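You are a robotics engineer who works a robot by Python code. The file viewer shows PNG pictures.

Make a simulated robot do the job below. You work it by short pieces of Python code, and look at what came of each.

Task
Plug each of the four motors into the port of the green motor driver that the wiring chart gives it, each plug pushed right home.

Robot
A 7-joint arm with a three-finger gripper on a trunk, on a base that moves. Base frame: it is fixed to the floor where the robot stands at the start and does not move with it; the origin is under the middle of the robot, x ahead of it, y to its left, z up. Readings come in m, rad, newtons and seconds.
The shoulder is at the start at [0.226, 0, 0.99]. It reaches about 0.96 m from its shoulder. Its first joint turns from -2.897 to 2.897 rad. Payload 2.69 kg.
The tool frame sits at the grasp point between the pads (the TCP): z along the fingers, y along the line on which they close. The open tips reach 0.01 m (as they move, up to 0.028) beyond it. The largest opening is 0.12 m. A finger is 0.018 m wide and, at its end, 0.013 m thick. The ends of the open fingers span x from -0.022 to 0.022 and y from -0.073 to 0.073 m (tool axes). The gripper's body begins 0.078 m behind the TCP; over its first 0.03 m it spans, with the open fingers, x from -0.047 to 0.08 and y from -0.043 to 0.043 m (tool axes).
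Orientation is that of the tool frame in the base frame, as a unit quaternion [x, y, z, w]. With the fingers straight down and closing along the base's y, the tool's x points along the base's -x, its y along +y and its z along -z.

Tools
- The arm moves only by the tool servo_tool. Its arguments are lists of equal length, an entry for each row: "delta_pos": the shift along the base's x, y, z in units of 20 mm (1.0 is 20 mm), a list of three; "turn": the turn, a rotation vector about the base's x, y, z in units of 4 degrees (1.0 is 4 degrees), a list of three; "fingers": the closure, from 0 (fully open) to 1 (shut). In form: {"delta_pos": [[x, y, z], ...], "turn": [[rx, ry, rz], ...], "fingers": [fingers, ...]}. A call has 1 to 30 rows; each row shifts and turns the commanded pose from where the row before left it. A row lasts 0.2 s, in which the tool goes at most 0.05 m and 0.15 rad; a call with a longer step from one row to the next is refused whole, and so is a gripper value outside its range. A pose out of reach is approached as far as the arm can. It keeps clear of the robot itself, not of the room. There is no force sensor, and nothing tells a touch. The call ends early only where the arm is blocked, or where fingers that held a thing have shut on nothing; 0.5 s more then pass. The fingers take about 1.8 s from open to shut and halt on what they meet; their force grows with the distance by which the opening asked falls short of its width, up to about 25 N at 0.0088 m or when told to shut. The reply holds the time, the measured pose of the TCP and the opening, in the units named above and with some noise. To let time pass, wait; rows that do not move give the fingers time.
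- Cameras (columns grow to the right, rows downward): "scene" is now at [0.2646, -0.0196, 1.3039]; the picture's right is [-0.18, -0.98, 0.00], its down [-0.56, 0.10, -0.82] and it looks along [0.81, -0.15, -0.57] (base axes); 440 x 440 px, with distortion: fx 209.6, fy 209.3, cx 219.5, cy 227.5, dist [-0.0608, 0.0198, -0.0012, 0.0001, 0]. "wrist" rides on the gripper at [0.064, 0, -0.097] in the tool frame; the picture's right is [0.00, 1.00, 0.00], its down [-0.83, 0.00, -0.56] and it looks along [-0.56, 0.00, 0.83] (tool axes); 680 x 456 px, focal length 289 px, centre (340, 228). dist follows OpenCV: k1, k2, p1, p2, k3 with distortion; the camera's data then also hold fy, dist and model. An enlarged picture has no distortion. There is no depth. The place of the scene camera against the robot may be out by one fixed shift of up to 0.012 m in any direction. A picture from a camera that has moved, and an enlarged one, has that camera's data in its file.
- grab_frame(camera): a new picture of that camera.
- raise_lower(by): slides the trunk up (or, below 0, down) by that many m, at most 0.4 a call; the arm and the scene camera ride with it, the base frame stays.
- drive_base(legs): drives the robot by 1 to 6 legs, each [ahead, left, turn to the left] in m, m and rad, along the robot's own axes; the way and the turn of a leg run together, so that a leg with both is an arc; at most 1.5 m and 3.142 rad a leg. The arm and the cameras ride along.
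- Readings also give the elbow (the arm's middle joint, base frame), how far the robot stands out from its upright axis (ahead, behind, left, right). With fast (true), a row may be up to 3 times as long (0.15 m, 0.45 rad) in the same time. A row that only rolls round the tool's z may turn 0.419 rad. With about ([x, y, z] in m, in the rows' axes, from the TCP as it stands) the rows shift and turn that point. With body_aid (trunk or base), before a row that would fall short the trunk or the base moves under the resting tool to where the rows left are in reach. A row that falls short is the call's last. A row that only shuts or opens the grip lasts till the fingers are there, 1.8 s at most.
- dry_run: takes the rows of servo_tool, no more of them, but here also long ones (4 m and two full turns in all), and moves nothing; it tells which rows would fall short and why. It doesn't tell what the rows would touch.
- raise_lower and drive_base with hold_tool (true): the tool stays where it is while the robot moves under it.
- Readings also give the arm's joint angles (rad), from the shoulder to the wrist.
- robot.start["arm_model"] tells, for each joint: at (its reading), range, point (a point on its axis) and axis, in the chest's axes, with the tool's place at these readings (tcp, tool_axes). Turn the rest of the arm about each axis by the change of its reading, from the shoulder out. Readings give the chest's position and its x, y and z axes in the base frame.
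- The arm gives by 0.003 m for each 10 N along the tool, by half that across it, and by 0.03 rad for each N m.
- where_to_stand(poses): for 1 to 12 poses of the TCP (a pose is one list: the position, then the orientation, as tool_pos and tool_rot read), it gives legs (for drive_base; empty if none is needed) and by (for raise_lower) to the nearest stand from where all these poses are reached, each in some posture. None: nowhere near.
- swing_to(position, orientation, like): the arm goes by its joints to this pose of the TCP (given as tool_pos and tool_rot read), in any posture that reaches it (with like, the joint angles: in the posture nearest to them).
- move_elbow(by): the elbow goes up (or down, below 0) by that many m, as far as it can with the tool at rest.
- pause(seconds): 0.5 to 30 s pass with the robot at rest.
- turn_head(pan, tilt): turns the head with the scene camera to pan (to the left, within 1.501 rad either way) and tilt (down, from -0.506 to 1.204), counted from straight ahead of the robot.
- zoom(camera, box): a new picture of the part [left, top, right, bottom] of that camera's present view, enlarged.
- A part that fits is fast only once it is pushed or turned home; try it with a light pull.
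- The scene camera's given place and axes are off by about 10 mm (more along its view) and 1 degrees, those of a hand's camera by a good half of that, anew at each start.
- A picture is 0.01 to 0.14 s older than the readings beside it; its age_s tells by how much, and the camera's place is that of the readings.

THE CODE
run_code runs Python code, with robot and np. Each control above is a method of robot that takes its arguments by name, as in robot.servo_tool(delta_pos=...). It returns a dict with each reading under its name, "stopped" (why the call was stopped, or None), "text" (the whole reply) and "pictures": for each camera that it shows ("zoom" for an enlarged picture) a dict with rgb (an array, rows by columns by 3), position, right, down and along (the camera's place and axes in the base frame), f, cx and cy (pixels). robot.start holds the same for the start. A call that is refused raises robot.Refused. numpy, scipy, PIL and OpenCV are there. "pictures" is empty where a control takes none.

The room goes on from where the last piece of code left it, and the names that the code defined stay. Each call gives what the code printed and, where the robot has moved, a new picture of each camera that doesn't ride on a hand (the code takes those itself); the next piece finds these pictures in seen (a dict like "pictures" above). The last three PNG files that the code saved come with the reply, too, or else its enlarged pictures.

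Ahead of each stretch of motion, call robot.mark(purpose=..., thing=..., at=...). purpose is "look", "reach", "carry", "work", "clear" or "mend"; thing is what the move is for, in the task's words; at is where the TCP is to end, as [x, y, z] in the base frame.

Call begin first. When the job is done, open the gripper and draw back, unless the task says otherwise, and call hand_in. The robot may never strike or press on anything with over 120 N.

Request:
begin()

```text
The code runs in /workdir/runs/start0.
clock: 0.0
tool_pos: [0.5737, 0.009, 0.9878]
tool_rot: [-0.001, 1.0, -0.001, 0.001]
opening: 0.1199
joint angles: [-1.126, 1.805, 1.023, 2.103, 1.068, 1.895, 2.014]
elbow: [0.4019, 0.2977, 1.0937]
trunk travel left (down, up): [-0.567, 0.046]
robot x, y, heading: [0.0025, 0.0007, -0.0]
stands out: [0.622, 0.306, 0.366, 0.306]
chest position: [0.126, 0.0004, 0.9899]
chest axes: [[1.0, 0.0, 0.0], [0.0, 1.0, 0.0], [0.0, 0.0, 1.0]]
head pan, tilt: [-0.18, 0.609]
at 0 s; pictures: scene
```

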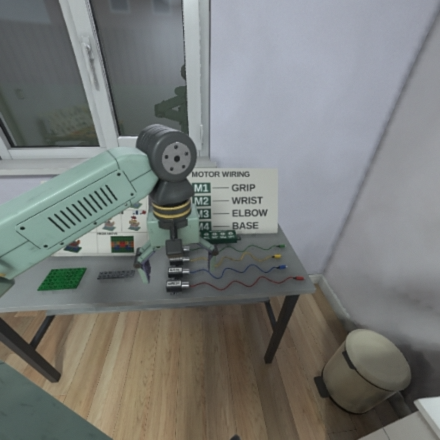

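```python
from PIL import Image
print(robot.start.keys())
print(robot.start['arm_model'])
print(robot.start['text'])
def save(p,name,scale=1):
    im=Image.fromarray(np.asarray(p['rgb']).astype(np.uint8))
    if scale!=1: im=im.resize((int(im.width*scale),int(im.height*scale)),Image.LANCZOS)
    im.save(name)
z=robot.zoom(camera='scene',box=[150,160,320,330])
print(z['text']); 
p=z['pictures']['zoom']; print({k:v for k,v in p.items() if k!='rgb'},p['rgb'].shape)
save(p,'a.png',2)
w=robot.grab_frame(camera='wrist')
p=w['pictures']['wrist']; print({k:v for k,v in p.items() if k!='rgb'},p['rgb'].shape)
save(p,'b.png',1.5)
```

```text
dict_keys(['stopped', 'text', 'clock', 'tool_pos', 'tool_rot', 'opening', 'joint angles', 'elbow', 'trunk travel left (down, up)', 'robot x, y, heading', 'stands out', 'chest position', 'chest axes', 'head pan, tilt', 'pictures', 'arm_model'])
{'at': [-1.12504, 1.80502, 1.02259, 2.10382, 1.06762, 1.8949, 2.01341], 'range': [[-2.86234, 2.86234], [-1.15192, 2.16421], [-2.56563, 2.56563], [0.03491, 2.56563], [-2.86234, 2.86234], [-2.00713, 2.00713], [-3.00197, 3.00197]], 'point': [[0.1, 0.0, 0.1], [0.1, 0.0, 0.0], [0.1453, 0.0948, 0.0251], [0.2763, 0.2991, 0.1014], [0.3486, 0.2185, 0.1543], [0.4478, 0.0088, 0.2323], [0.4478, 0.0088, 0.1623]], 'axis': [[0.0, 0.0, -1.0], [0.9023, -0.4311, 0.0], [0.4193, 0.8777, 0.2321], [0.5557, -0.0459, -0.8301], [0.4053, -0.8568, 0.3187], [0.9039, 0.4277, 0.0005], [0.0006, -0.0001, -1.0]], 'slides': [False, False, False, False, False, False, False], 'tcp': [0.4479, 0.0088, -0.0031], 'tool_axes': [[-1.0, 0.0007, -0.0006], [0.0007, 1.0, -0.0001], [0.0006, -0.0001, -1.0]]}
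clock: 0.0
tool_pos: [0.5737, 0.009, 0.9878]
tool_rot: [-0.001, 1.0, -0.001, 0.001]
opening: 0.1199
joint angles: [-1.126, 1.805, 1.023, 2.103, 1.068, 1.895, 2.014]
elbow: [0.4019, 0.2977, 1.0937]
trunk travel left (down, up): [-0.567, 0.046]
robot x, y, heading: [0.0025, 0.0007, -0.0]
stands out: [0.622, 0.306, 0.366, 0.306]
chest position: [0.126, 0.0004, 0.9899]
chest axes: [[1.0, 0.0, 0.0], [0.0, 1.0, 0.0], [0.0, 0.0, 1.0]]
head pan, tilt: [-0.18, 0.609]
2.53 times; it has an f, cx and cy of its own
{'position': array([ 0.2646, -0.0196,  1.3039]), 'right': array([-0.178, -0.984,  0.   ]), 'down': array([-0.5633,  0.1019, -0.8199]), 'along': array([ 0.8068, -0.1459, -0.5725]), 'f': 529.4, 'cx': 179.2, 'cy': 173.4, 'age_s': 0.039} (440, 440, 3)
{'position': array([0.5104, 0.0082, 1.0839]), 'right': array([-0.0038,  1.    , -0.0014]), 'down': array([0.8319, 0.0039, 0.5549]), 'along': array([ 0.5549,  0.001 , -0.8319]), 'f': 289.1, 'cx': 340.0, 'cy': 228.0, 'age_s': 0.026} (456, 680, 3)
at 0 s; pictures: a.png, b.png
```

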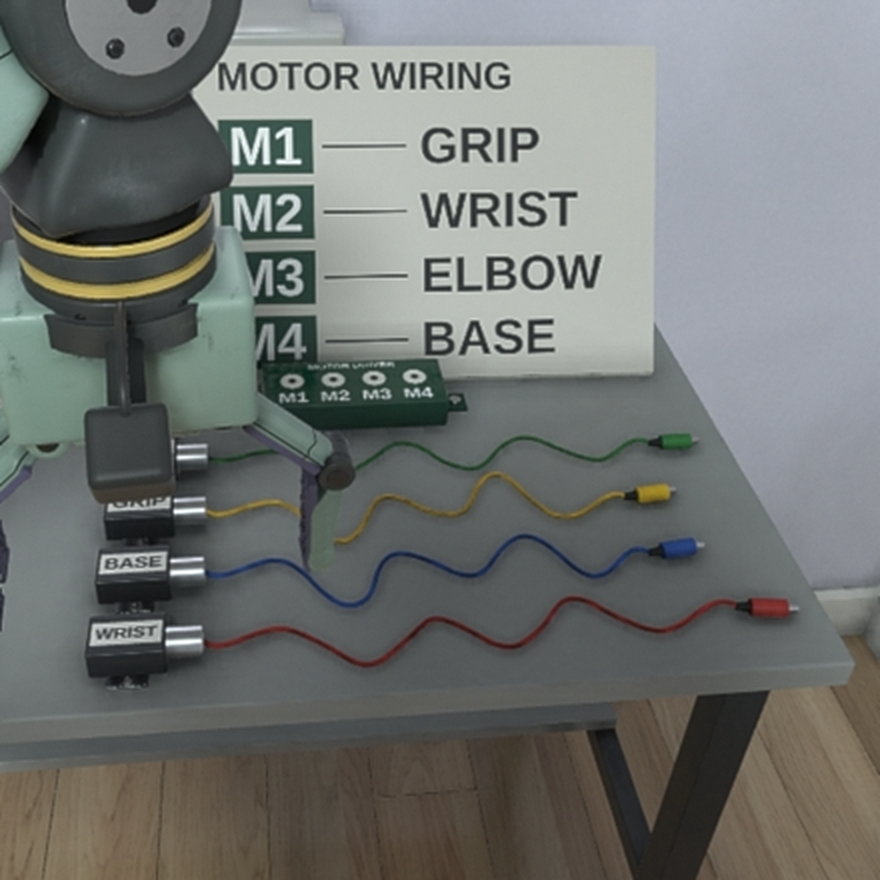

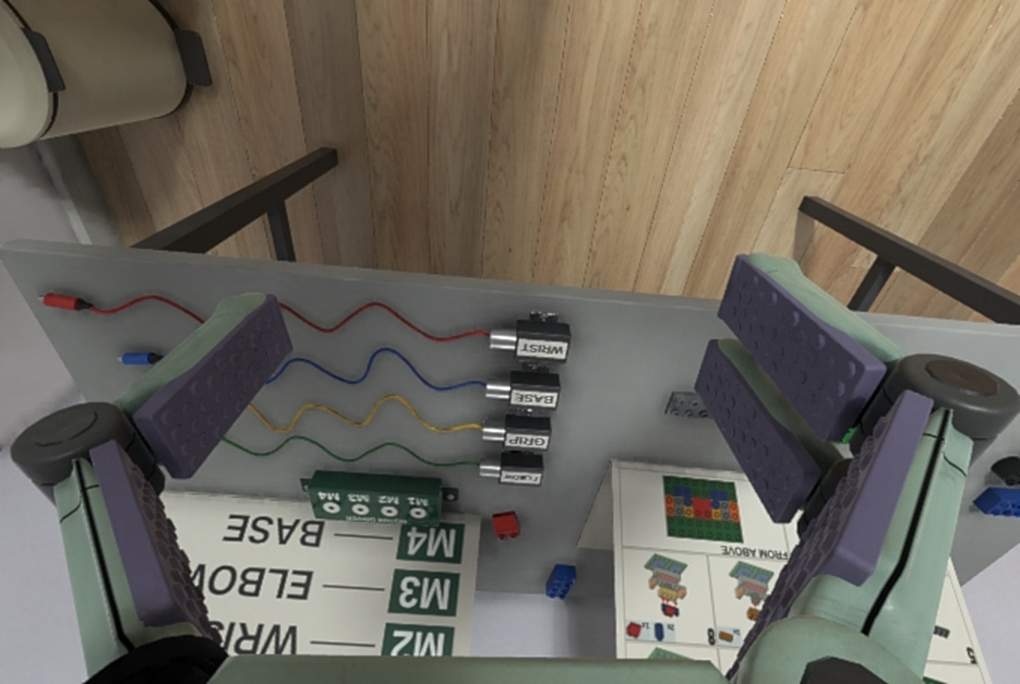

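```python
def Z(cam,box,name=None,scale=2):
    z=robot.zoom(camera=cam,box=box); p=z['pictures']['zoom']
    if name: save(p,name,scale)
    return p
s_drv=Z('scene',[190,205,263,278],'a.png')
s_plug=Z('scene',[245,225,318,298],'b.png')
w_drv=Z('wrist',[195,295,315,375],'c.png',1.5)
for p in (s_drv,s_plug,w_drv): print({k:v for k,v in p.items() if k!='rgb'},p['rgb'].shape)
```

```text
{'position': array([ 0.2646, -0.0196,  1.3039]), 'right': array([-0.178, -0.984,  0.   ]), 'down': array([-0.5633,  0.1019, -0.8199]), 'along': array([ 0.8068, -0.1459, -0.5725]), 'f': 1255.5, 'cx': 177.4, 'cy': 135.0, 'age_s': 0.039} (440, 440, 3)
{'position': array([ 0.2646, -0.0196,  1.3039]), 'right': array([-0.178, -0.984,  0.   ]), 'down': array([-0.5633,  0.1019, -0.8199]), 'along': array([ 0.8068, -0.1459, -0.5725]), 'f': 1230.9, 'cx': -149.8, 'cy': 15.6, 'age_s': 0.039} (440, 440, 3)
{'position': array([0.5104, 0.0082, 1.0839]), 'right': array([-0.0038,  1.    , -0.0014]), 'down': array([0.8319, 0.0039, 0.5549]), 'along': array([ 0.5549,  0.001 , -0.8319]), 'f': 1638.0, 'cx': 821.7, 'cy': -378.3, 'age_s': 0.026} (456, 680, 3)
at 0 s; pictures: a.png, b.png, c.png
```

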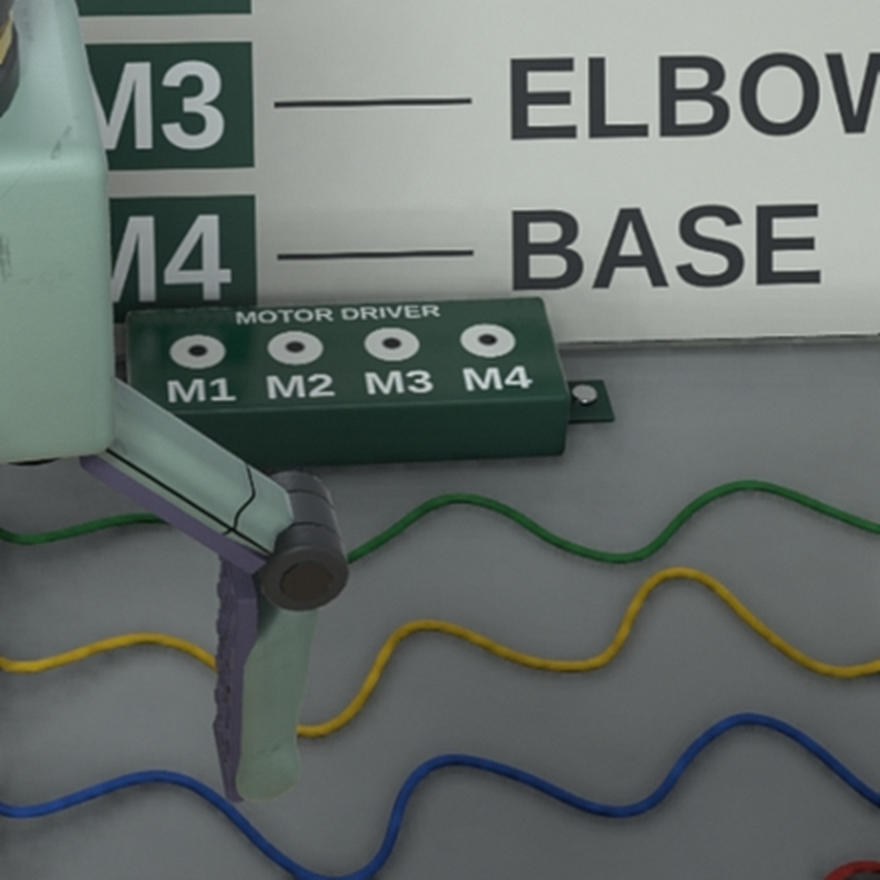

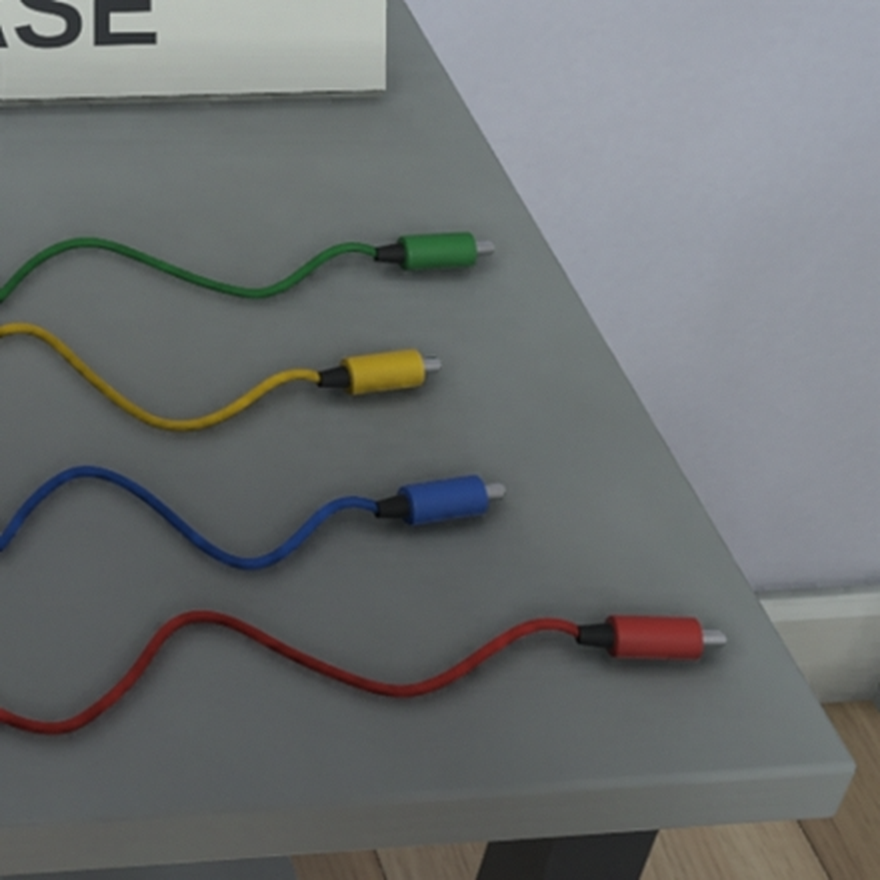

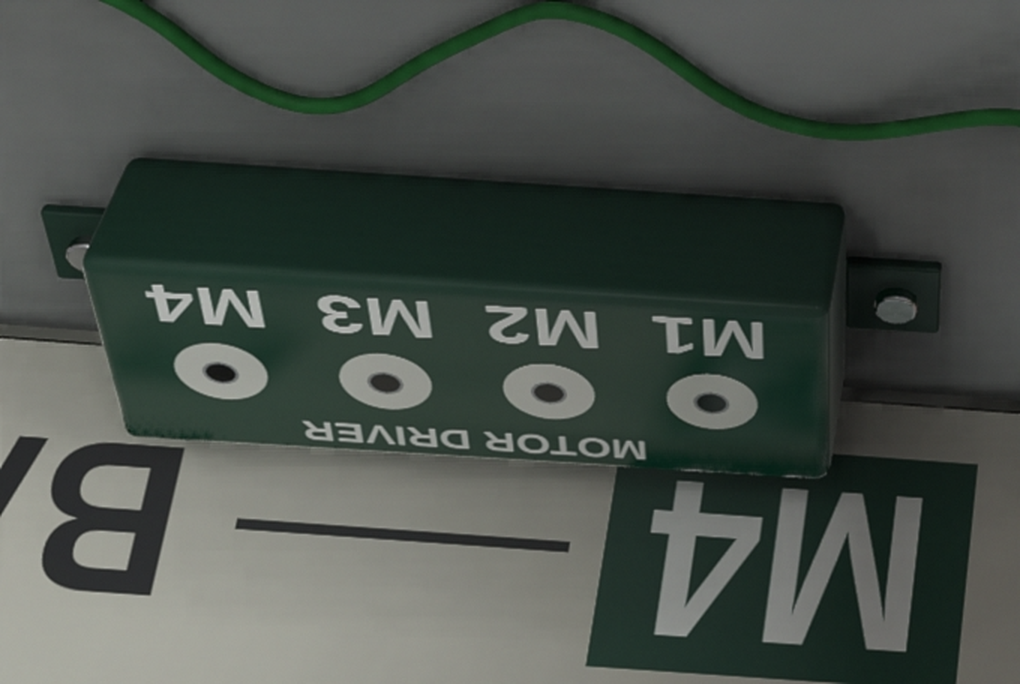

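```python
w_plug=Z('wrist',[0,165,150,265],'a.png',1.5)
w_mot=Z('wrist',[250,195,450,335],'b.png',1.5)
s_mot=Z('scene',[155,228,228,301],'c.png')
for p in (w_plug,w_mot,s_mot): print({k:v for k,v in p.items() if k!='rgb'},p['rgb'].shape)
```

```text
{'position': array([0.5104, 0.0082, 1.0839]), 'right': array([-0.0038,  1.    , -0.0014]), 'down': array([0.8319, 0.0039, 0.5549]), 'along': array([ 0.5549,  0.001 , -0.8319]), 'f': 1310.4, 'cx': 1541.3, 'cy': 286.9, 'age_s': 0.026} (456, 680, 3)
{'position': array([0.5104, 0.0082, 1.0839]), 'right': array([-0.0038,  1.    , -0.0014]), 'down': array([0.8319, 0.0039, 0.5549]), 'along': array([ 0.5549,  0.001 , -0.8319]), 'f': 941.5, 'cx': 307.4, 'cy': 107.5, 'age_s': 0.026} (456, 680, 3)
{'position': array([ 0.2646, -0.0196,  1.3039]), 'right': array([-0.178, -0.984,  0.   ]), 'down': array([-0.5633,  0.1019, -0.8199]), 'along': array([ 0.8068, -0.1459, -0.5725]), 'f': 1243.8, 'cx': 388.6, 'cy': -3.2, 'age_s': 0.039} (440, 440, 3)
at 0 s; pictures: a.png, b.png, c.png
```

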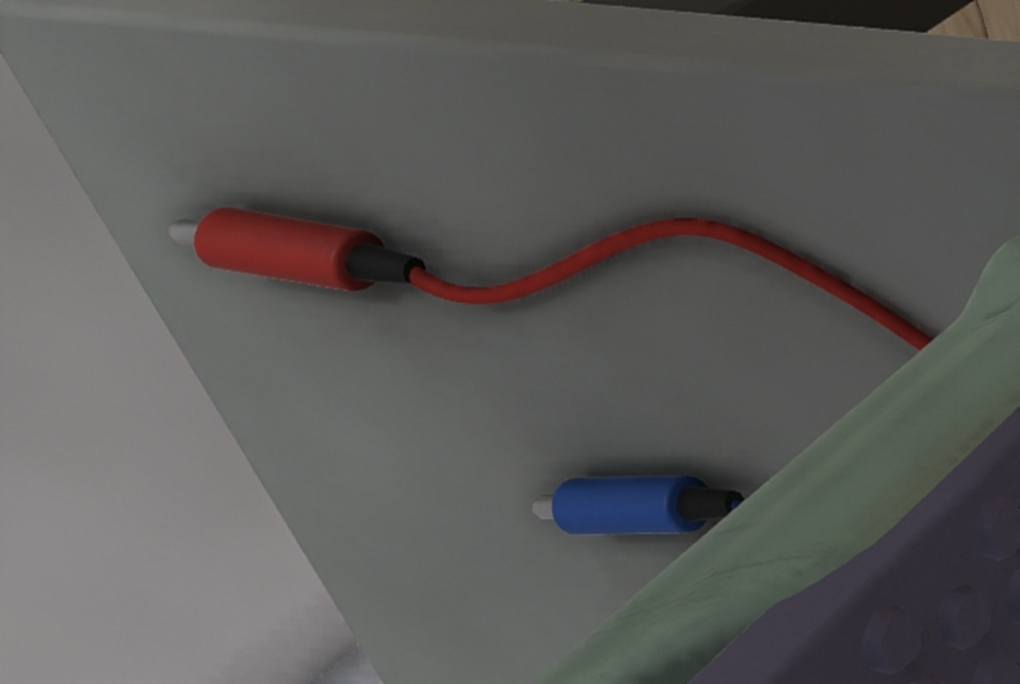

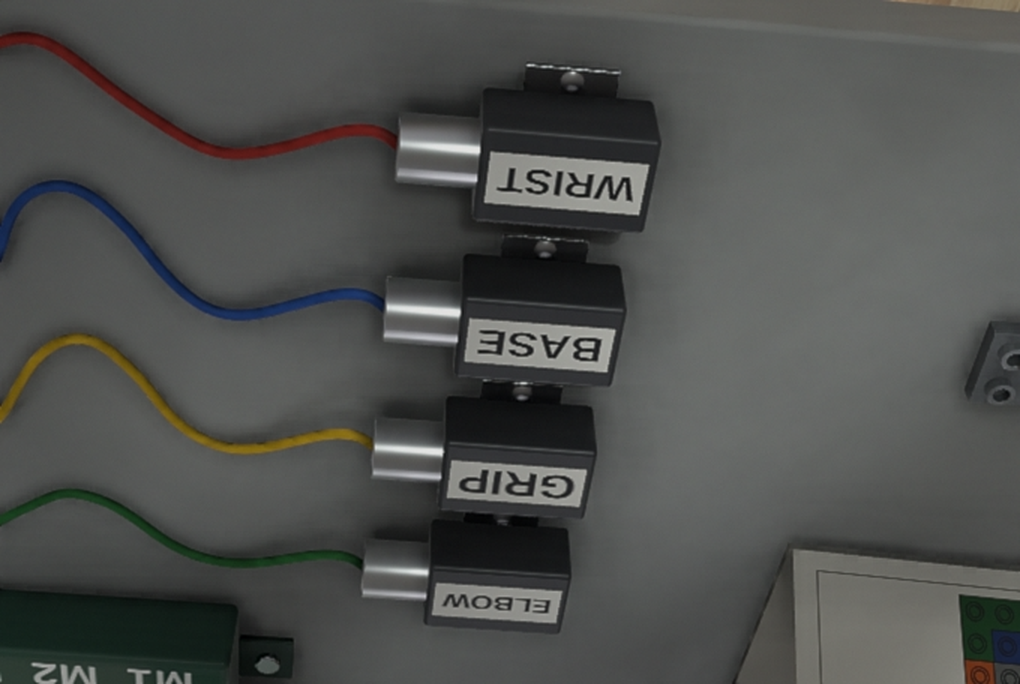

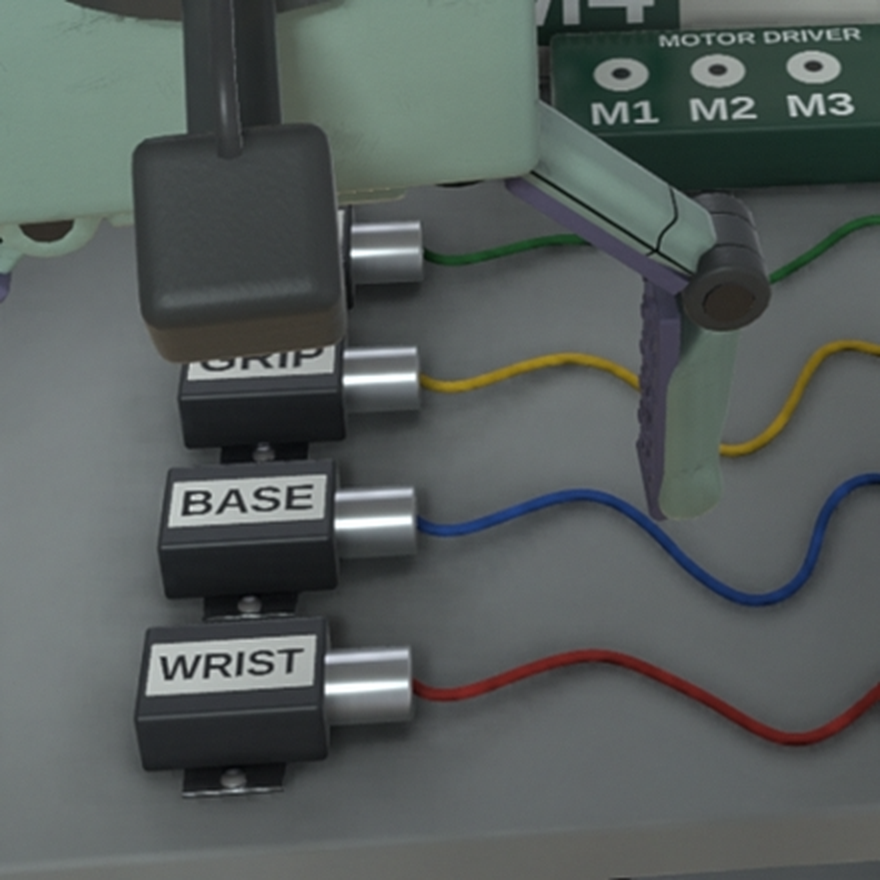

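```python
np.set_printoptions(precision=4,suppress=True,linewidth=150)
from scipy.spatial.transform import Rotation as R
def ray(p,u,v,s=1):
    u=(u+0.5)/s-0.5; v=(v+0.5)/s-0.5
    d=p['along']+p['right']*(u-p['cx'])/p['f']+p['down']*(v-p['cy'])/p['f']
    return np.array(p['position']),d/np.linalg.norm(d)
def tri(rays):
    A=np.zeros((3,3));b=np.zeros(3)
    for o,d in rays:
        M=np.eye(3)-np.outer(d,d);A+=M;b+=M@o
    x=np.linalg.solve(A,b)
    return x,[float(np.round(np.linalg.norm(np.cross(x-o,d)),4)) for o,d in rays]
def onz(r,z):
    o,d=r; return o+d*(z-o[2])/d[2]
def proj(p,X,s=1):
    d=np.array(X)-p['position']; 
    zc=d@p['along']
    return (np.array([p['cx']+p['f']*(d@p['right'])/zc,p['cy']+p['f']*(d@p['down'])/zc])+0.5)*s-0.5
sp=[(198,351),(295,347),(392,343),(488,340)]; wp=[(712,402),(549,392),(385,382),(221,372)]
for a,b in zip(sp,wp): print(tri([ray(s_drv,*a,2),ray(w_drv,*b,1.5)]))
print('red tail',tri([ray(s_plug,578,633,2),ray(w_plug,418,272,1.5)]))
print('red tip',tri([ray(s_plug,725,637,2),ray(w_plug,172,230,1.5)]))
print('blue tip',tri([ray(s_plug,504,490,2),ray(w_plug,534,508,1.5)]))
print('blue tail',tri([ray(s_plug,377,508,2),ray(w_plug,737,503,1.5)]))
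print('screw',tri([ray(s_mot,233,778,2),ray(w_mot,572,81,1.5)]))
print('screw',tri([ray(s_mot,250,604,2),ray(w_mot,545,248,1.5)]))
print('screw',tri([ray(s_mot,263,451,2),ray(w_mot,521,392,1.5)]))
print('screw drv',tri([ray(s_drv,585,394,2),ray(w_drv,84,257,1.5)]))
```

```text
(array([ 0.931 , -0.0891,  0.7986]), [0.0054, 0.0054])
(array([ 0.9316, -0.1214,  0.7958]), [0.0051, 0.0051])
(array([ 0.9332, -0.1547,  0.7922]), [0.0047, 0.0047])
(array([ 0.9341, -0.1881,  0.789 ]), [0.0042, 0.0042])
red tail (array([ 0.696 , -0.3555,  0.7534]), [0.0001, 0.0001])
red tip (array([ 0.6865, -0.396 ,  0.7544]), [0.0, 0.0])
blue tip (array([ 0.7495, -0.3571,  0.7572]), [0.0003, 0.0003])
blue tail (array([ 0.7491, -0.3157,  0.7568]), [0.0009, 0.0009])
screw (array([0.6929, 0.0411, 0.7721]), [0.0044, 0.0044])
screw (array([0.7172, 0.0327, 0.8098]), [0.0039, 0.0039])
screw (array([0.6792, 0.021 , 0.9008]), [0.0024, 0.0024])
screw drv (array([ 0.9237, -0.2202,  0.7696]), [0.0038, 0.0038])
at 0 s; pictures: none, as the robot has not moved
```

```python
zt=0.748
pl={'green':[(376,254),(402,253),(475,249),(494,247)],'yellow':[(319,378),(347,375),(423,367),(441,364)],'blue':[(377,508),(406,504),(486,495),(504,490)],'red':[(578,633),(612,636),(701,638),(725,637)]}
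for k,v in pl.items():
    P=np.array([onz(ray(s_plug,*q,2),zt+0.007) for q in v]); print(k,P,np.linalg.norm(np.diff(P,axis=0),axis=1))
d=np.linalg.norm(P[1]-s_plug['position']); zc=(P[1]-s_plug['position'])@s_plug['along']; print('dia',42/2/s_plug['f']*zc)
print('table corner',onz(ray(s_plug,853,765,2),zt),onz(ray(s_plug,0,822,2),zt),onz(ray(s_plug,405,0,2),zt))
print('chart foot',onz(ray(s_plug,385,92,2),zt),onz(ray(s_drv,565,345,2),zt))
print('driver foot',onz(ray(s_drv,563,453,2),zt),onz(ray(s_drv,260,464,2),zt))
for zz in (0.775,0.78,0.785,0.79): print(zz,onz(ray(s_drv,568,394,2),zz),onz(ray(s_drv,543,298,2),zz),onz(ray(s_drv,488,340,2),zz),onz(ray(s_drv,198,351,2),zz))
am=robot.start['arm_model']
q0=np.array(am['at']);PT=np.array(am['point']);AX=np.array(am['axis']);AX/=np.linalg.norm(AX,axis=1)[:,None];RG=np.array(am['range'])
def fk(q,chest=np.array([0.126,0,0.99]),yaw=0):
    Rm=R.from_euler('z',yaw).as_matrix();t=np.array(chest,float);pts=[]
    for i in range(7):
        pts.append(Rm@PT[i]+t)
        Ri=R.from_rotvec(AX[i]*(q[i]-q0[i])).as_matrix()
        t=t+Rm@(PT[i]-Ri@PT[i]);Rm=Rm@Ri
    return Rm@np.array(am['tcp'])+t,Rm@np.array(am['tool_axes']).T,np.array(pts)
print(fk(q0)); print(fk(np.zeros(7)))
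r=robot.dry_run(delta_pos=[[8,-15,-4]],turn=[[0,0,-22.5]],fingers=[0.6]); print(r)
```

```text
green [[ 0.8649 -0.3647  0.755 ]
 [ 0.8638 -0.3738  0.755 ]
 [ 0.8614 -0.3995  0.755 ]
 [ 0.8612 -0.4064  0.755 ]] [0.0091 0.0258 0.0069]
yellow [[ 0.8095 -0.3217  0.755 ]
 [ 0.8093 -0.3312  0.755 ]
 [ 0.8084 -0.3571  0.755 ]
 [ 0.8087 -0.3635  0.755 ]] [0.0095 0.0259 0.0064]
blue [[ 0.7518 -0.3172  0.755 ]
 [ 0.7518 -0.3266  0.755 ]
 [ 0.751  -0.3523  0.755 ]
 [ 0.752  -0.3587  0.755 ]] [0.0094 0.0257 0.0064]
red [[ 0.6949 -0.3546  0.755 ]
 [ 0.6921 -0.3637  0.755 ]
 [ 0.6869 -0.3886  0.755 ]
 [ 0.686  -0.3955  0.755 ]] [0.0095 0.0254 0.007 ]
dia 0.012102301695793042
table corner [ 0.6428 -0.4117  0.748 ] [ 0.6666 -0.1744  0.748 ] [ 1.0195 -0.4436  0.748 ]
chart foot [ 0.9621 -0.4106  0.748 ] [ 0.9867 -0.2292  0.748 ]
driver foot [ 0.9252 -0.213   0.748 ] [ 0.9381 -0.1077  0.748 ]
0.775 [ 0.924  -0.2131  0.775 ] [ 0.9807 -0.2182  0.775 ] [ 0.9593 -0.193   0.775 ] [ 0.9711 -0.0911  0.775 ]
0.78 [ 0.9178 -0.2113  0.78  ] [ 0.974  -0.2163  0.78  ] [ 0.9528 -0.1913  0.78  ] [ 0.9645 -0.0905  0.78  ]
0.785 [ 0.9115 -0.2095  0.785 ] [ 0.9672 -0.2144  0.785 ] [ 0.9462 -0.1897  0.785 ] [ 0.9578 -0.0898  0.785 ]
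0.79 [ 0.9053 -0.2076  0.79  ] [ 0.9604 -0.2126  0.79  ] [ 0.9396 -0.188   0.79  ] [ 0.9511 -0.0891  0.79  ]
(array([0.5739, 0.0088, 0.9869]), array([[-1.    ,  0.0007,  0.0006],
       [ 0.0007,  1.    , -0.0001],
       [-0.0006, -0.0001, -1.    ]]), array([[0.226 , 0.    , 1.09  ],
       [0.226 , 0.    , 0.99  ],
       [0.2713, 0.0948, 1.0151],
       [0.4023, 0.2991, 1.0914],
       [0.4746, 0.2185, 1.1443],
       [0.5738, 0.0088, 1.2223],
       [0.5738, 0.0088, 1.1523]]))
(array([0.226 , 0.0001, 0.0347]), array([[-1.    , -0.0001, -0.0001],
       [-0.0001,  1.    ,  0.0002],
       [ 0.0001,  0.0002, -1.    ]]), array([[ 0.226 ,  0.    ,  1.09  ],
       [ 0.226 ,  0.    ,  0.99  ],
       [ 0.226 , -0.    ,  0.882 ],
       [ 0.2613, -0.0001,  0.63  ],
       [ 0.226 , -0.    ,  0.5148],
       [ 0.226 ,  0.    ,  0.2701],
       [ 0.226 ,  0.    ,  0.2001]]))
{'stopped': None, 'text': 'would fall short: row 1 (row 1: joint 6, 7 at its end (1 is at the shoulder); short by 0.086 m and 0.384 rad; another posture of the arm reaches the last pose; with body_aid the robot looks for a place from which the rows are in reach)', 'would fall short': 'row 1 (row 1: joint 6, 7 at its end (1 is at the shoulder); short by 0.086 m and 0.384 rad; another posture of the arm reaches the last pose; with body_aid the robot looks for a place from which the rows are in reach)', 'pictures': {}}
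at 0 s; pictures: scene
```

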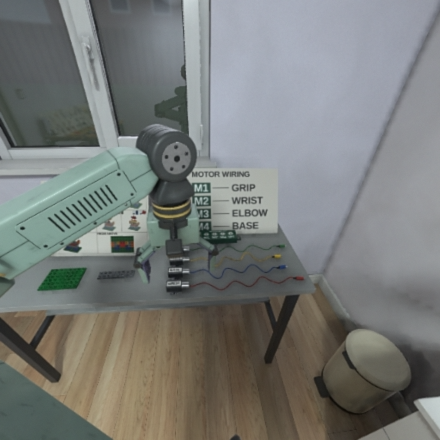

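```python
f1=Z('wrist',[440,150,660,370],'a.png',1.5)
f2=Z('wrist',[40,180,250,330],'b.png',1.5)
f3=Z('scene',[120,190,230,300],'c.png',2)
for p in (f1,f2,f3): print({k:v for k,v in p.items() if k!='rgb'},p['rgb'].shape)
```

```text
{'position': array([0.5104, 0.0082, 1.0839]), 'right': array([-0.0038,  1.    , -0.0014]), 'down': array([0.8319, 0.0039, 0.5549]), 'along': array([ 0.5549,  0.001 , -0.8319]), 'f': 599.1, 'cx': -24.7, 'cy': 161.7, 'age_s': 0.026} (456, 680, 3)
{'position': array([0.5104, 0.0082, 1.0839]), 'right': array([-0.0038,  1.    , -0.0014]), 'down': array([0.8319, 0.0039, 0.5549]), 'along': array([ 0.5549,  0.001 , -0.8319]), 'f': 878.7, 'cx': 932.8, 'cy': 145.9, 'age_s': 0.026} (456, 680, 3)
{'position': array([ 0.2646, -0.0196,  1.3039]), 'right': array([-0.178, -0.984,  0.   ]), 'down': array([-0.5633,  0.1019, -0.8199]), 'along': array([ 0.8068, -0.1459, -0.5725]), 'f': 822.1, 'cx': 398.4, 'cy': 149.0, 'age_s': 0.039} (440, 440, 3)
at 0 s; pictures: a.png, b.png, c.png
```

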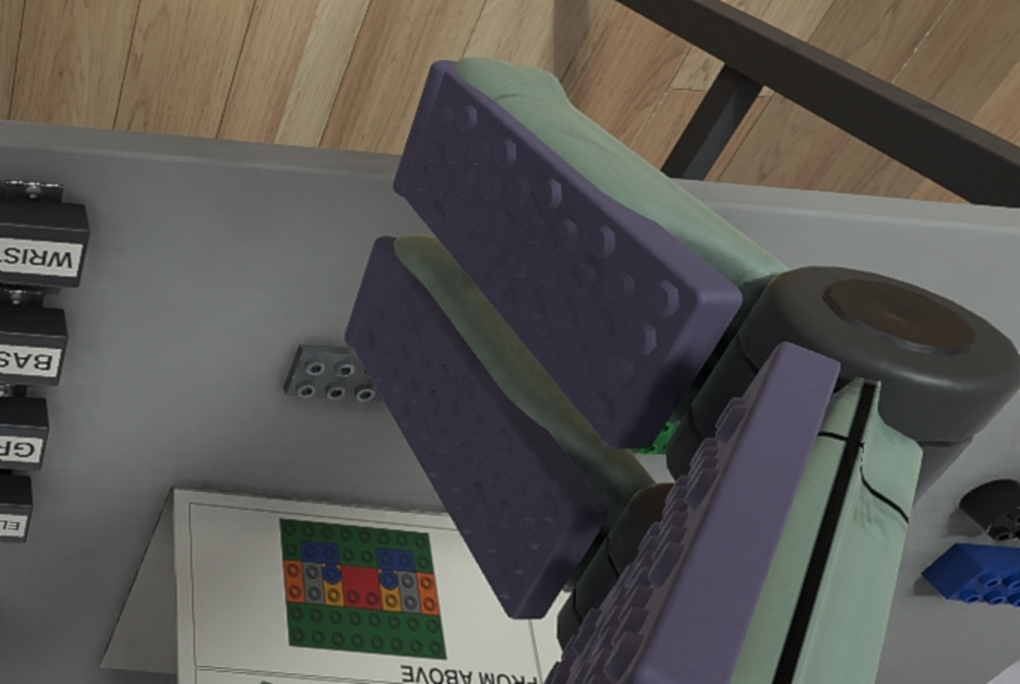

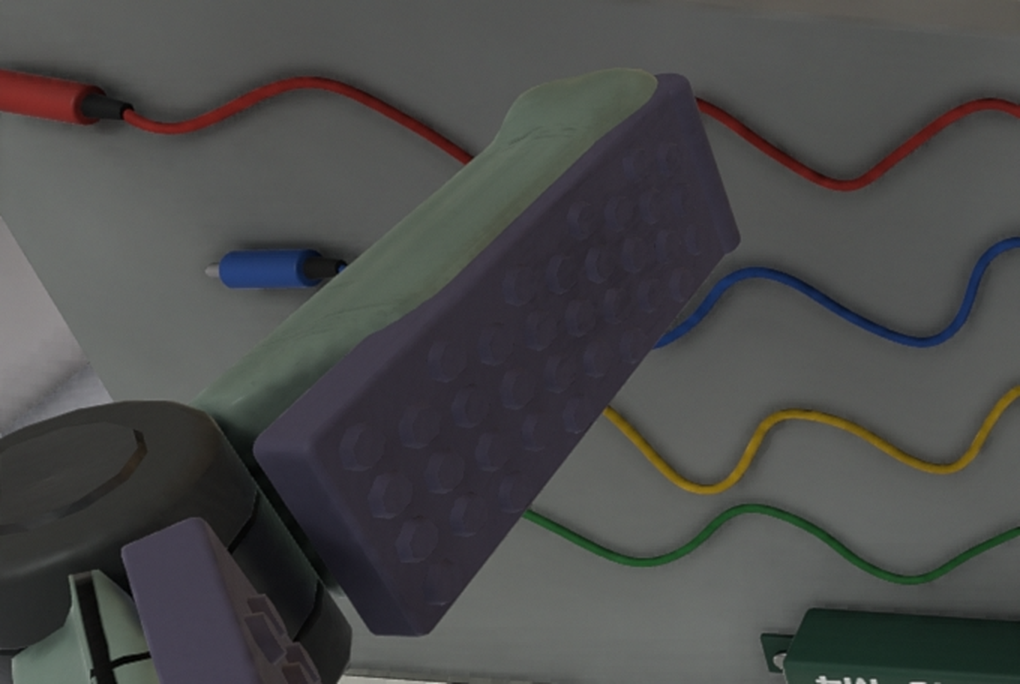

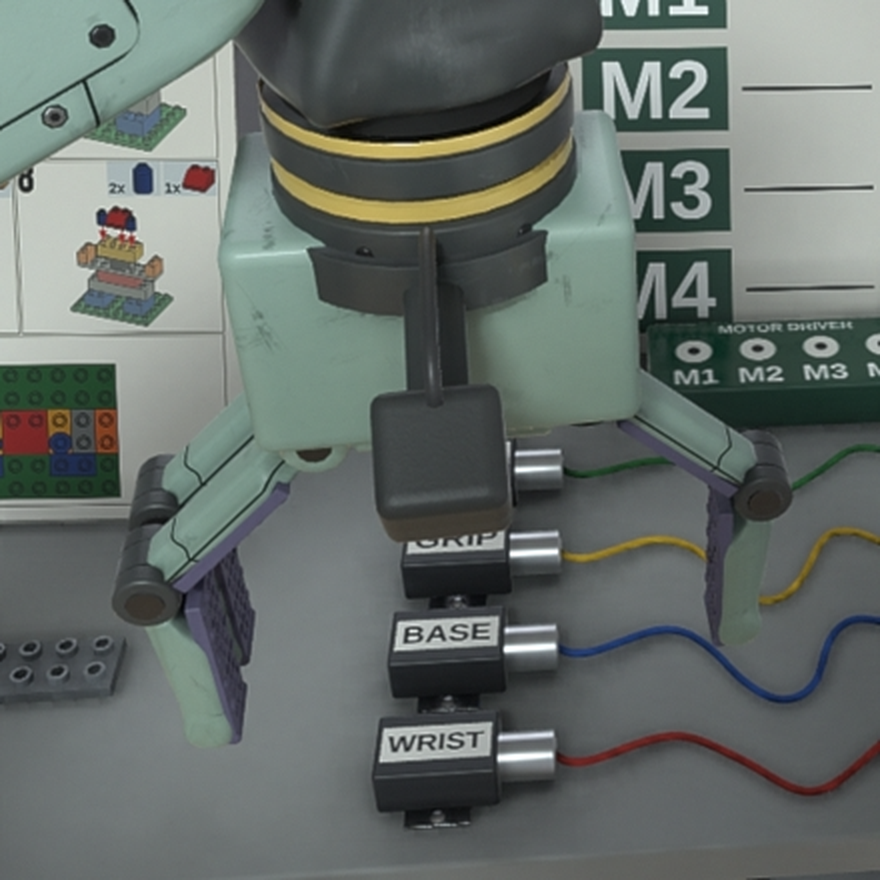

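```python
tp=np.array(robot.start['tool_pos']);tR=R.from_quat(robot.start['tool_rot']).as_matrix()
print(w.keys(), w['text'])
print(tR.T@(f1['position']-tp),tR.T@f1['right'],tR.T@f1['down'],tR.T@f1['along'])
def intool(p,u,v,s,y):
    o,d=ray(p,u,v,s);o=tR.T@(o-tp);d=tR.T@d
    return o+d*(y-o[1])/d[1]
for q in [(432,60),(392,190),(698,294),(608,449),(375,238),(344,338),(508,619)]: print(q,intool(f1,*q,1.5,0.06))
for q in [(688,73),(742,243),(308,450),(428,636)]: print(q,intool(f2,*q,1.5,-0.06))
```

```text
dict_keys(['stopped', 'text', 'taken', 'pictures']) taken
[ 0.0631 -0.0009 -0.0962] [ 0.0018  1.     -0.0006] [-0.833   0.0011 -0.5532] [-0.5532  0.0016  0.833 ]
(432, 60) [0.0186 0.06   0.0138]
(392, 190) [-0.0009  0.06    0.0138]
(698, 294) [ 0.0186  0.06   -0.0367]
(608, 449) [ 0.0002  0.06   -0.0365]
(375, 238) [-0.0094  0.06    0.0144]
(344, 338) [-0.0286  0.06    0.0145]
(508, 619) [-0.027   0.06   -0.0361]
(688, 73) [ 0.0124 -0.06    0.002 ]
(742, 243) [-0.0046 -0.06    0.0017]
(308, 450) [ 0.013  -0.06   -0.0435]
(428, 636) [-0.0027 -0.06   -0.0433]
at 0 s; pictures: none, as the robot has not moved
```

```python
from scipy.optimize import least_squares
C0=np.array([0.064,0,-0.097]); a0=np.arctan2(0.556,0.831)
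RC0=np.array([[0,1,0],[-np.cos(a0),0,-np.sin(a0)],[-np.sin(a0),0,np.cos(a0)]]).T  # cols right, down, along in tool
def nrm(p,u,v,s): return np.array([((u+0.5)/s-0.5-p['cx'])/p['f'],((v+0.5)/s-0.5-p['cy'])/p['f']])
fobs=[(nrm(f1,432,58,1.5),.022,.06,0),(nrm(f1,391,191,1.5),.004,.06,0),(nrm(f1,698,294,1.5),.022,.06,1),(nrm(f1,608,450,1.5),.004,.06,1),(nrm(f1,375,236,1.5),-.004,.06,0),(nrm(f1,343,339,1.5),-.022,.06,0),(nrm(f1,508,620,1.5),-.022,.06,1),
(nrm(f2,688,72,1.5),.009,-.06,0),(nrm(f2,743,244,1.5),-.009,-.06,0),(nrm(f2,308,450,1.5),.009,-.06,1),(nrm(f2,428,637,1.5),-.009,-.06,1)]
def fres(c,rv,zb):
    Rc=RC0@R.from_rotvec(rv).as_matrix();out=[]
    for n,x,y,k in fobs:
        d=Rc.T@(np.array([x,y,zb if k else 0.01])-C0-c);out+=list(d[:2]/d[2]-n)
    return np.array(out)
s=least_squares(lambda x:np.r_[fres(x[:3],x[3:6],x[6])/0.003,x[:3]/0.005,x[3:6]/0.01],np.r_[np.zeros(6),-0.04]);print(s.x,s.fun)
def Rtool(psi,pitch):
    # tool z heading psi (from +x), pitched down by pitch; tool x up-ish
    z=np.array([np.cos(psi)*np.cos(pitch),np.sin(psi)*np.cos(pitch),-np.sin(pitch)]);x=np.array([np.cos(psi)*np.sin(pitch),np.sin(psi)*np.sin(pitch),np.cos(pitch)])
    return np.c_[x,np.cross(z,x),z]
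def ik(p,Rm,qi,chest,yaw=0):
    def f(q):
        P,M,_=fk(q,chest,yaw);return np.r_[(P-p)*10,R.from_matrix(M@Rm.T).as_rotvec()*2,(q-qi)*0.003]
    s=least_squares(f,np.clip(qi,RG[:,0]+1e-3,RG[:,1]-1e-3),bounds=(RG[:,0],RG[:,1]));return s.x,np.linalg.norm(s.fun[:6])
D=np.radians
for bx,by in [(0.1,0),(0.2,-0.1),(0.2,-0.3),(0.2,-0.45),(0.1,-0.45)]:
    ch=np.array([0.126+bx,by,0.99]);print('base',bx,by)
    for nm,p,M in [('pick y',[0.81,-0.33,0.777],Rtool(D(90),D(98))),('pick r',[0.69,-0.365,0.777],Rtool(D(78),D(98))),('pick g',[0.865,-0.375,0.777],Rtool(D(85),D(98))),('M1 0',[0.94,-0.09,0.80],Rtool(D(-6),D(8))),('M4 0',[0.93,-0.19,0.80],Rtool(D(-6),D(8))),('M1 30',[0.94,-0.1,0.80],Rtool(D(30),D(8))),('M4 30',[0.93,-0.2,0.80],Rtool(D(30),D(8)))]:
        q,e=ik(np.array(p),M,q0,ch);print('  ',nm,q.round(2),round(e,3),fk(q,ch)[2][3].round(2))
```

```text
[-0.0014  0.0022  0.003   0.0082  0.0073 -0.0115 -0.0375] [ 0.2783  0.0298  0.4012 -1.6927  0.3341 -2.1181 -1.0859  0.7176  0.4041  0.3378  0.351  -0.2377 -1.3595  2.8301 -0.8807 -0.3378 -1.2304 -1.0336
  1.0517 -1.4438  1.3203  2.9433 -0.2793  0.4365  0.5957  0.8236  0.7271 -1.1465]
base 0.1 0
   pick y [-0.24  1.77  1.71  1.74  1.57  1.25  3.  ] 0.554 [0.68 0.05 1.06]
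   pick r [-0.17  1.73  1.64  1.94  1.57  1.33  3.  ] 0.4 [0.68 0.03 1.04]
   pick g [-0.1   1.88  1.89  1.6   1.57  1.05  3.  ] 0.861 [0.67 0.   1.09]
   M1 0 [ 1.21  1.5  -1.97  2.1   2.85  1.04  1.84] 0.0 [ 0.48 -0.32  0.95]
   M4 0 [ 1.36  1.65 -2.06  2.04  2.72  0.83  2.09] 0.0 [ 0.43 -0.35  1.  ]
   M1 30 [-0.04  2.08  2.57  2.03  2.46  1.66  3.  ] 1.255 [ 0.66 -0.01  1.14]
   M4 30 [0.17 2.04 2.57 1.93 2.35 1.69 3.  ] 1.317 [ 0.65 -0.07  1.13]
base 0.2 -0.1
   pick y [-0.53  1.68  1.58  2.13  1.57  1.39  3.  ] 0.294 [0.75 0.05 1.03]
   pick r [-0.43  1.55  1.5   2.32  1.57  1.51  3.  ] 0.077 [0.77 0.02 0.98]
   pick g [-0.39  1.83  1.71  1.98  1.57  1.21  3.  ] 0.562 [ 0.76 -0.    1.08]
   M1 0 [-2.65  0.16  2.57  2.4   2.86  0.84  0.13] 0.02 [ 0.41 -0.07  0.63]
   M4 0 [-2.48  0.17  2.57  2.4   2.86  0.83  0.1 ] 0.383 [ 0.41 -0.07  0.63]
   M1 30 [-0.15  2.13  2.57  2.33  2.39  1.85  3.  ] 0.907 [ 0.75 -0.07  1.16]
   M4 30 [0.1  2.09 2.57 2.24 2.22 1.89 3.  ] 0.844 [ 0.75 -0.15  1.14]
base 0.2 -0.3
   pick y [-1.01  2.16  1.84  2.47  1.69  0.87  3.  ] 0.763 [ 0.62 -0.06  1.18]
   pick r [-0.83  1.24  1.33  2.57  1.53  2.01  3.  ] 0.655 [ 0.68 -0.07  0.88]
   pick g [-0.83  2.16  1.92  2.33  1.73  0.82  3.  ] 0.877 [ 0.66 -0.1   1.18]
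   M1 0 [-1.39  0.11  0.73  2.17  2.21  1.05  0.63] 0.0 [ 0.46 -0.24  0.63]
   M4 0 [-2.23  0.31  1.91  2.35  2.52  0.8   0.21] 0.0 [ 0.39 -0.2   0.64]
   M1 30 [-0.73  2.16  2.57  2.33  2.86  1.62  3.  ] 1.208 [ 0.67 -0.1   1.17]
   M4 30 [-0.42  2.16  2.57  2.4   2.56  1.79  3.  ] 1.014 [ 0.72 -0.19  1.17]
base 0.2 -0.45
   pick y [-1.34  2.16  1.98  2.52  2.09  0.77  3.  ] 1.199 [ 0.53 -0.16  1.18]
   pick r [-1.12  1.42  1.4   2.57  1.46  2.01  3.  ] 1.397 [ 0.61 -0.14  0.94]
   pick g [-1.17  2.16  2.03  2.41  2.09  0.69  3.  ] 1.226 [ 0.58 -0.18  1.18]
   M1 0 [-1.55  0.45  0.78  1.8   1.84  0.98  0.78] 0.0 [ 0.45 -0.27  0.68]
   M4 0 [-1.46  0.19  0.71  2.08  2.08  1.07  0.68] 0.0 [ 0.46 -0.36  0.64]
   M1 30 [-0.94  2.16  2.57  2.14  2.86  1.42  3.  ] 1.492 [ 0.63 -0.21  1.17]
   M4 30 [-0.81  2.16  2.57  2.3   2.86  1.59  3.  ] 1.286 [ 0.66 -0.23  1.17]
base 0.1 -0.45
   pick y [-1.18  2.16  2.11  2.27  2.14  0.56  3.  ] 1.297 [ 0.47 -0.18  1.18]
   pick r [-1.24  2.16  2.04  2.57  2.19  0.76  3.  ] 1.292 [ 0.46 -0.17  1.18]
   pick g [-1.    2.16  2.2   2.14  2.17  0.43  3.  ] 1.346 [ 0.52 -0.2   1.17]
   M1 0 [-1.35  0.65  0.82  1.55  1.81  0.75  0.75] 0.0 [ 0.4  -0.22  0.72]
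   M4 0 [-1.21  0.4   0.68  1.83  2.15  0.85  0.58] 0.0 [ 0.41 -0.3   0.67]
   M1 30 [-0.87  2.16  2.57  1.91  2.86  1.13  3.  ] 1.546 [ 0.54 -0.22  1.17]
   M4 30 [-0.75  2.16  2.57  2.06  2.86  1.32  3.  ] 1.375 [ 0.57 -0.25  1.17]
at 0 s; pictures: none, as the robot has not moved
```

```python
P0,M0,pts0=fk(np.zeros(7))
# axes at zero
def axes_at(q):
    Rm=np.eye(3);o=[]
    for i in range(7):
        o.append(Rm@AX[i]);Rm=Rm@R.from_rotvec(AX[i]*(q[i]-q0[i])).as_matrix()
    return np.array(o)
A0=axes_at(np.zeros(7)).round(0);print(A0)
def rot(a,t): return R.from_rotvec(np.array(a,float)*t).as_matrix()
U=np.array([0.0353,0,-0.36]);F=np.array([-0.0353,0,-0.36]);LW=0.2354;M0=np.diag([-1.,1,-1])
def wrap(a): return (a+np.pi)%(2*np.pi)-np.pi
def aik(p,M,sw,base=(0,0,0),zs=0.99):
    Rb=rot([0,0,1],base[2]);S=np.array([base[0],base[1],zs])+Rb@np.array([0.2235,0,0])
    W=Rb.T@(p-M[:,2]*LW-S);Mb=Rb.T@M;d=np.linalg.norm(W);L=np.linalg.norm(U)
    if d>2*L: return []
    q4=np.pi-2*np.arcsin(d/2/L)+2*np.arctan2(.0353,.36)
    R4=rot(A0[3],q4);w0=U+R4@F
    n=W/d;up=np.array([0,0,1.])-n*n[2];up/=np.linalg.norm(up);rt=np.cross(n,up)
    e=np.cos(sw)*up+np.sin(sw)*rt
    n0=w0/np.linalg.norm(w0);e0=U-n0*(U@n0);e0/=np.linalg.norm(e0)
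    Rs=np.c_[n,e,np.cross(n,e)]@np.c_[n0,e0,np.cross(n0,e0)].T
    def dec(Rm,ax):
        a,b,c=R.from_matrix(Rm).as_euler('ZYZ');sg=np.array([ax[0][2],ax[1][1],ax[2][2]])
        return [wrap(np.array([a,b,c])*sg),wrap(np.array([a+np.pi,-b,c+np.pi])*sg)]
    out=[]
    for s1 in dec(Rs,A0[:3]):
        for s2 in dec((Rs@R4).T@Mb@M0.T,A0[4:]):
            q=np.r_[s1,q4,s2];out.append((q,np.min(np.minimum(q-RG[:,0],RG[:,1]-q)),S+Rb@Rs@U))
    return out
for q,m,e in aik(tp,tR,D(-80)): print(q,m,e,fk(q)[0])
base=(0.15,-0.1,0)
for nm,p,M in [('pick y',[0.81,-0.33,0.777],Rtool(D(90),D(98))),('M2 0',[0.94,-0.12,0.80],Rtool(D(-6),D(8))),('M2 30',[0.94,-0.13,0.80],Rtool(D(30),D(8))),('M2 -40',[0.94,-0.11,0.80],Rtool(D(-40),D(8)))]:
    print(nm)
    for sw in range(-90,91,30):
        for q,m,e in aik(np.array(p),M,D(sw),base):
            if q[1]>0 and m>-0.3: print('  ',sw,q.round(2),round(m,2),e.round(2))
```

```text
[[ 0.  0. -1.]
 [ 0. -1.  0.]
 [ 0.  0. -1.]
 [ 0. -1. -0.]
 [-0.  0. -1.]
 [ 0. -1. -0.]
 [-0.  0. -1.]]
[ 1.9145 -1.9845 -2.0333  2.0967 -2.1636 -1.7202 -1.0168] -0.83254850831633 [0.3622 0.2938 1.1491] [0.5762 0.0091 0.9877]
[ 1.9145 -1.9845 -2.0333  2.0967  0.978   1.7202  2.1248] -0.83254850831633 [0.3622 0.2938 1.1491] [0.5761 0.009  0.9877]
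[-1.2271  1.9845  1.1083  2.0967 -2.1636 -1.7202 -1.0168] 0.17974149168367015 [0.3622 0.2938 1.1491] [0.5762 0.0091 0.9878]
[-1.2271  1.9845  1.1083  2.0967  0.978   1.7202  2.1248] 0.17974149168367015 [0.3622 0.2938 1.1491] [0.5762 0.009  0.9878]
pick y
   -90 [-0.52  1.6   1.54  1.89 -1.63 -1.46  0.2 ] 0.55 [0.7  0.05 1.  ]
   -90 [-0.52  1.6   1.54  1.89  1.51  1.46 -2.94] 0.06 [0.7  0.05 1.  ]
   -60 [-0.46  2.01  1.86  1.89 -1.98 -1.05  0.31] 0.15 [0.68 0.02 1.14]
   -60 [-0.46  2.01  1.86  1.89  1.16  1.05 -2.84] 0.15 [0.68 0.02 1.14]
   -30 [-0.2   2.38  2.33  1.89 -2.51 -0.71  0.65] -0.22 [ 0.64 -0.07  1.23]
   -30 [-0.2   2.38  2.33  1.89  0.63  0.71 -2.5 ] -0.22 [ 0.64 -0.07  1.23]
   30 [ 1.05  2.38 -2.33  1.89  2.21 -0.86  1.85] -0.22 [ 0.53 -0.32  1.23]
   30 [ 1.05  2.38 -2.33  1.89 -0.93  0.86 -1.29] -0.22 [ 0.53 -0.32  1.23]
   60 [ 1.31  2.01 -1.86  1.89  1.8  -1.24  2.05] 0.15 [ 0.49 -0.41  1.14]
   60 [ 1.31  2.01 -1.86  1.89 -1.34  1.24 -1.09] 0.15 [ 0.49 -0.41  1.14]
   90 [ 1.37  1.6  -1.54  1.89  1.48 -1.66  2.08] 0.34 [ 0.48 -0.45  1.  ]
   90 [ 1.37  1.6  -1.54  1.89 -1.66  1.66 -1.06] 0.34 [ 0.48 -0.45  1.  ]
M2 0
   -90 [-1.18  1.39  1.97  2.26  0.35 -1.04  1.44] 0.3 [0.54 0.21 0.91]
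   -90 [-1.18  1.39  1.97  2.26 -2.8   1.04 -1.7 ] 0.07 [0.54 0.21 0.91]
   -60 [-0.95  1.8   2.21  2.26  0.34 -1.2   0.95] 0.3 [0.6  0.17 1.05]
   -60 [-0.95  1.8   2.21  2.26 -2.8   1.2  -2.2 ] 0.06 [0.6  0.17 1.05]
   -30 [-0.58  2.13  2.58  2.26  0.26 -1.34  0.47] -0.01 [0.65 0.06 1.16]
   -30 [-0.58  2.13  2.58  2.26 -2.89  1.34 -2.67] -0.02 [0.65 0.06 1.16]
   30 [ 0.55  2.13 -2.58  2.26 -0.05 -1.45 -0.48] -0.01 [ 0.66 -0.25  1.16]
   30 [ 0.55  2.13 -2.58  2.26  3.1   1.45  2.66] -0.23 [ 0.66 -0.25  1.16]
   60 [ 0.92  1.8  -2.21  2.26 -0.2  -1.39 -0.95] 0.3 [ 0.61 -0.37  1.05]
   60 [ 0.92  1.8  -2.21  2.26  2.94  1.39  2.19] -0.08 [ 0.61 -0.37  1.05]
   90 [ 1.16  1.39 -1.97  2.26 -0.31 -1.27 -1.42] 0.3 [ 0.54 -0.41  0.91]
   90 [ 1.16  1.39 -1.97  2.26  2.83  1.27  1.72] 0.03 [ 0.54 -0.41  0.91]
M2 30
   -90 [-0.69  1.38  1.9   2.09  0.11 -1.94  1.31] 0.07 [0.67 0.1  0.91]
   -90 [-0.69  1.38  1.9   2.09 -3.04  1.94 -1.83] -0.17 [0.67 0.1  0.91]
   -60 [-0.49  1.79  2.17  2.09 -0.33 -1.89  0.83] 0.12 [0.7  0.04 1.05]
   -60 [-0.49  1.79  2.17  2.09  2.81  1.89 -2.31] 0.05 [0.7  0.04 1.05]
   -30 [-0.14  2.1   2.57  2.09 -0.68 -1.67  0.43] -0.01 [ 0.7  -0.07  1.15]
   -30 [-0.14  2.1   2.57  2.09  2.46  1.67 -2.71] -0.01 [ 0.7  -0.07  1.15]
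   30 [ 0.91  2.1  -2.57  2.09 -1.09 -0.96 -0.14] -0.01 [ 0.59 -0.34  1.15]
   30 [ 0.91  2.1  -2.57  2.09  2.06  0.96  3.  ] -0.01 [ 0.59 -0.34  1.15]
   60 [ 1.26  1.79 -2.17  2.09 -1.14 -0.55 -0.44] 0.38 [ 0.51 -0.43  1.05]
   60 [ 1.26  1.79 -2.17  2.09  2.01  0.55  2.71] 0.3 [ 0.51 -0.43  1.05]
   90 [ 1.46  1.38 -1.9   2.09 -0.6  -0.17 -1.28] 0.48 [ 0.45 -0.45  0.91]
   90 [ 1.46  1.38 -1.9   2.09  2.54  0.17  1.87] 0.32 [ 0.45 -0.45  0.91]
M2 -40
   -90 [-1.39  1.38  1.88  2.02  1.92 -0.05 -0.03] 0.54 [0.47 0.24 0.91]
   -90 [-1.39  1.38  1.88  2.02 -1.23  0.05  3.11] -0.11 [0.47 0.24 0.91]
   -60 [-1.2   1.78  2.17  2.02  1.45 -0.49  0.15] 0.38 [0.53 0.22 1.05]
   -60 [-1.2   1.78  2.17  2.02 -1.69  0.49 -2.99] 0.01 [0.53 0.22 1.05]
   -30 [-0.86  2.09  2.57  2.02  1.28 -0.93  0.01] -0.01 [0.6  0.13 1.14]
   -30 [-0.86  2.09  2.57  2.02 -1.86  0.93 -3.13] -0.13 [0.6  0.13 1.14]
   30 [ 0.16  2.09 -2.57  2.02  0.81 -1.7  -0.43] -0.01 [ 0.7  -0.13  1.14]
   30 [ 0.16  2.09 -2.57  2.02 -2.33  1.7   2.71] -0.01 [ 0.7  -0.13  1.14]
   60 [ 0.5   1.78 -2.17  2.02  0.43 -1.96 -0.8 ] 0.05 [ 0.7  -0.25  1.05]
   60 [ 0.5   1.78 -2.17  2.02 -2.71  1.96  2.34] 0.05 [ 0.7  -0.25  1.05]
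   90 [ 0.7   1.38 -1.88  2.02 -0.05 -2.04 -1.28] -0.03 [ 0.66 -0.3   0.91]
   90 [ 0.7   1.38 -1.88  2.02  3.09  2.04  1.86] -0.23 [ 0.66 -0.3   0.91]
at 0 s; pictures: none, as the robot has not moved
```

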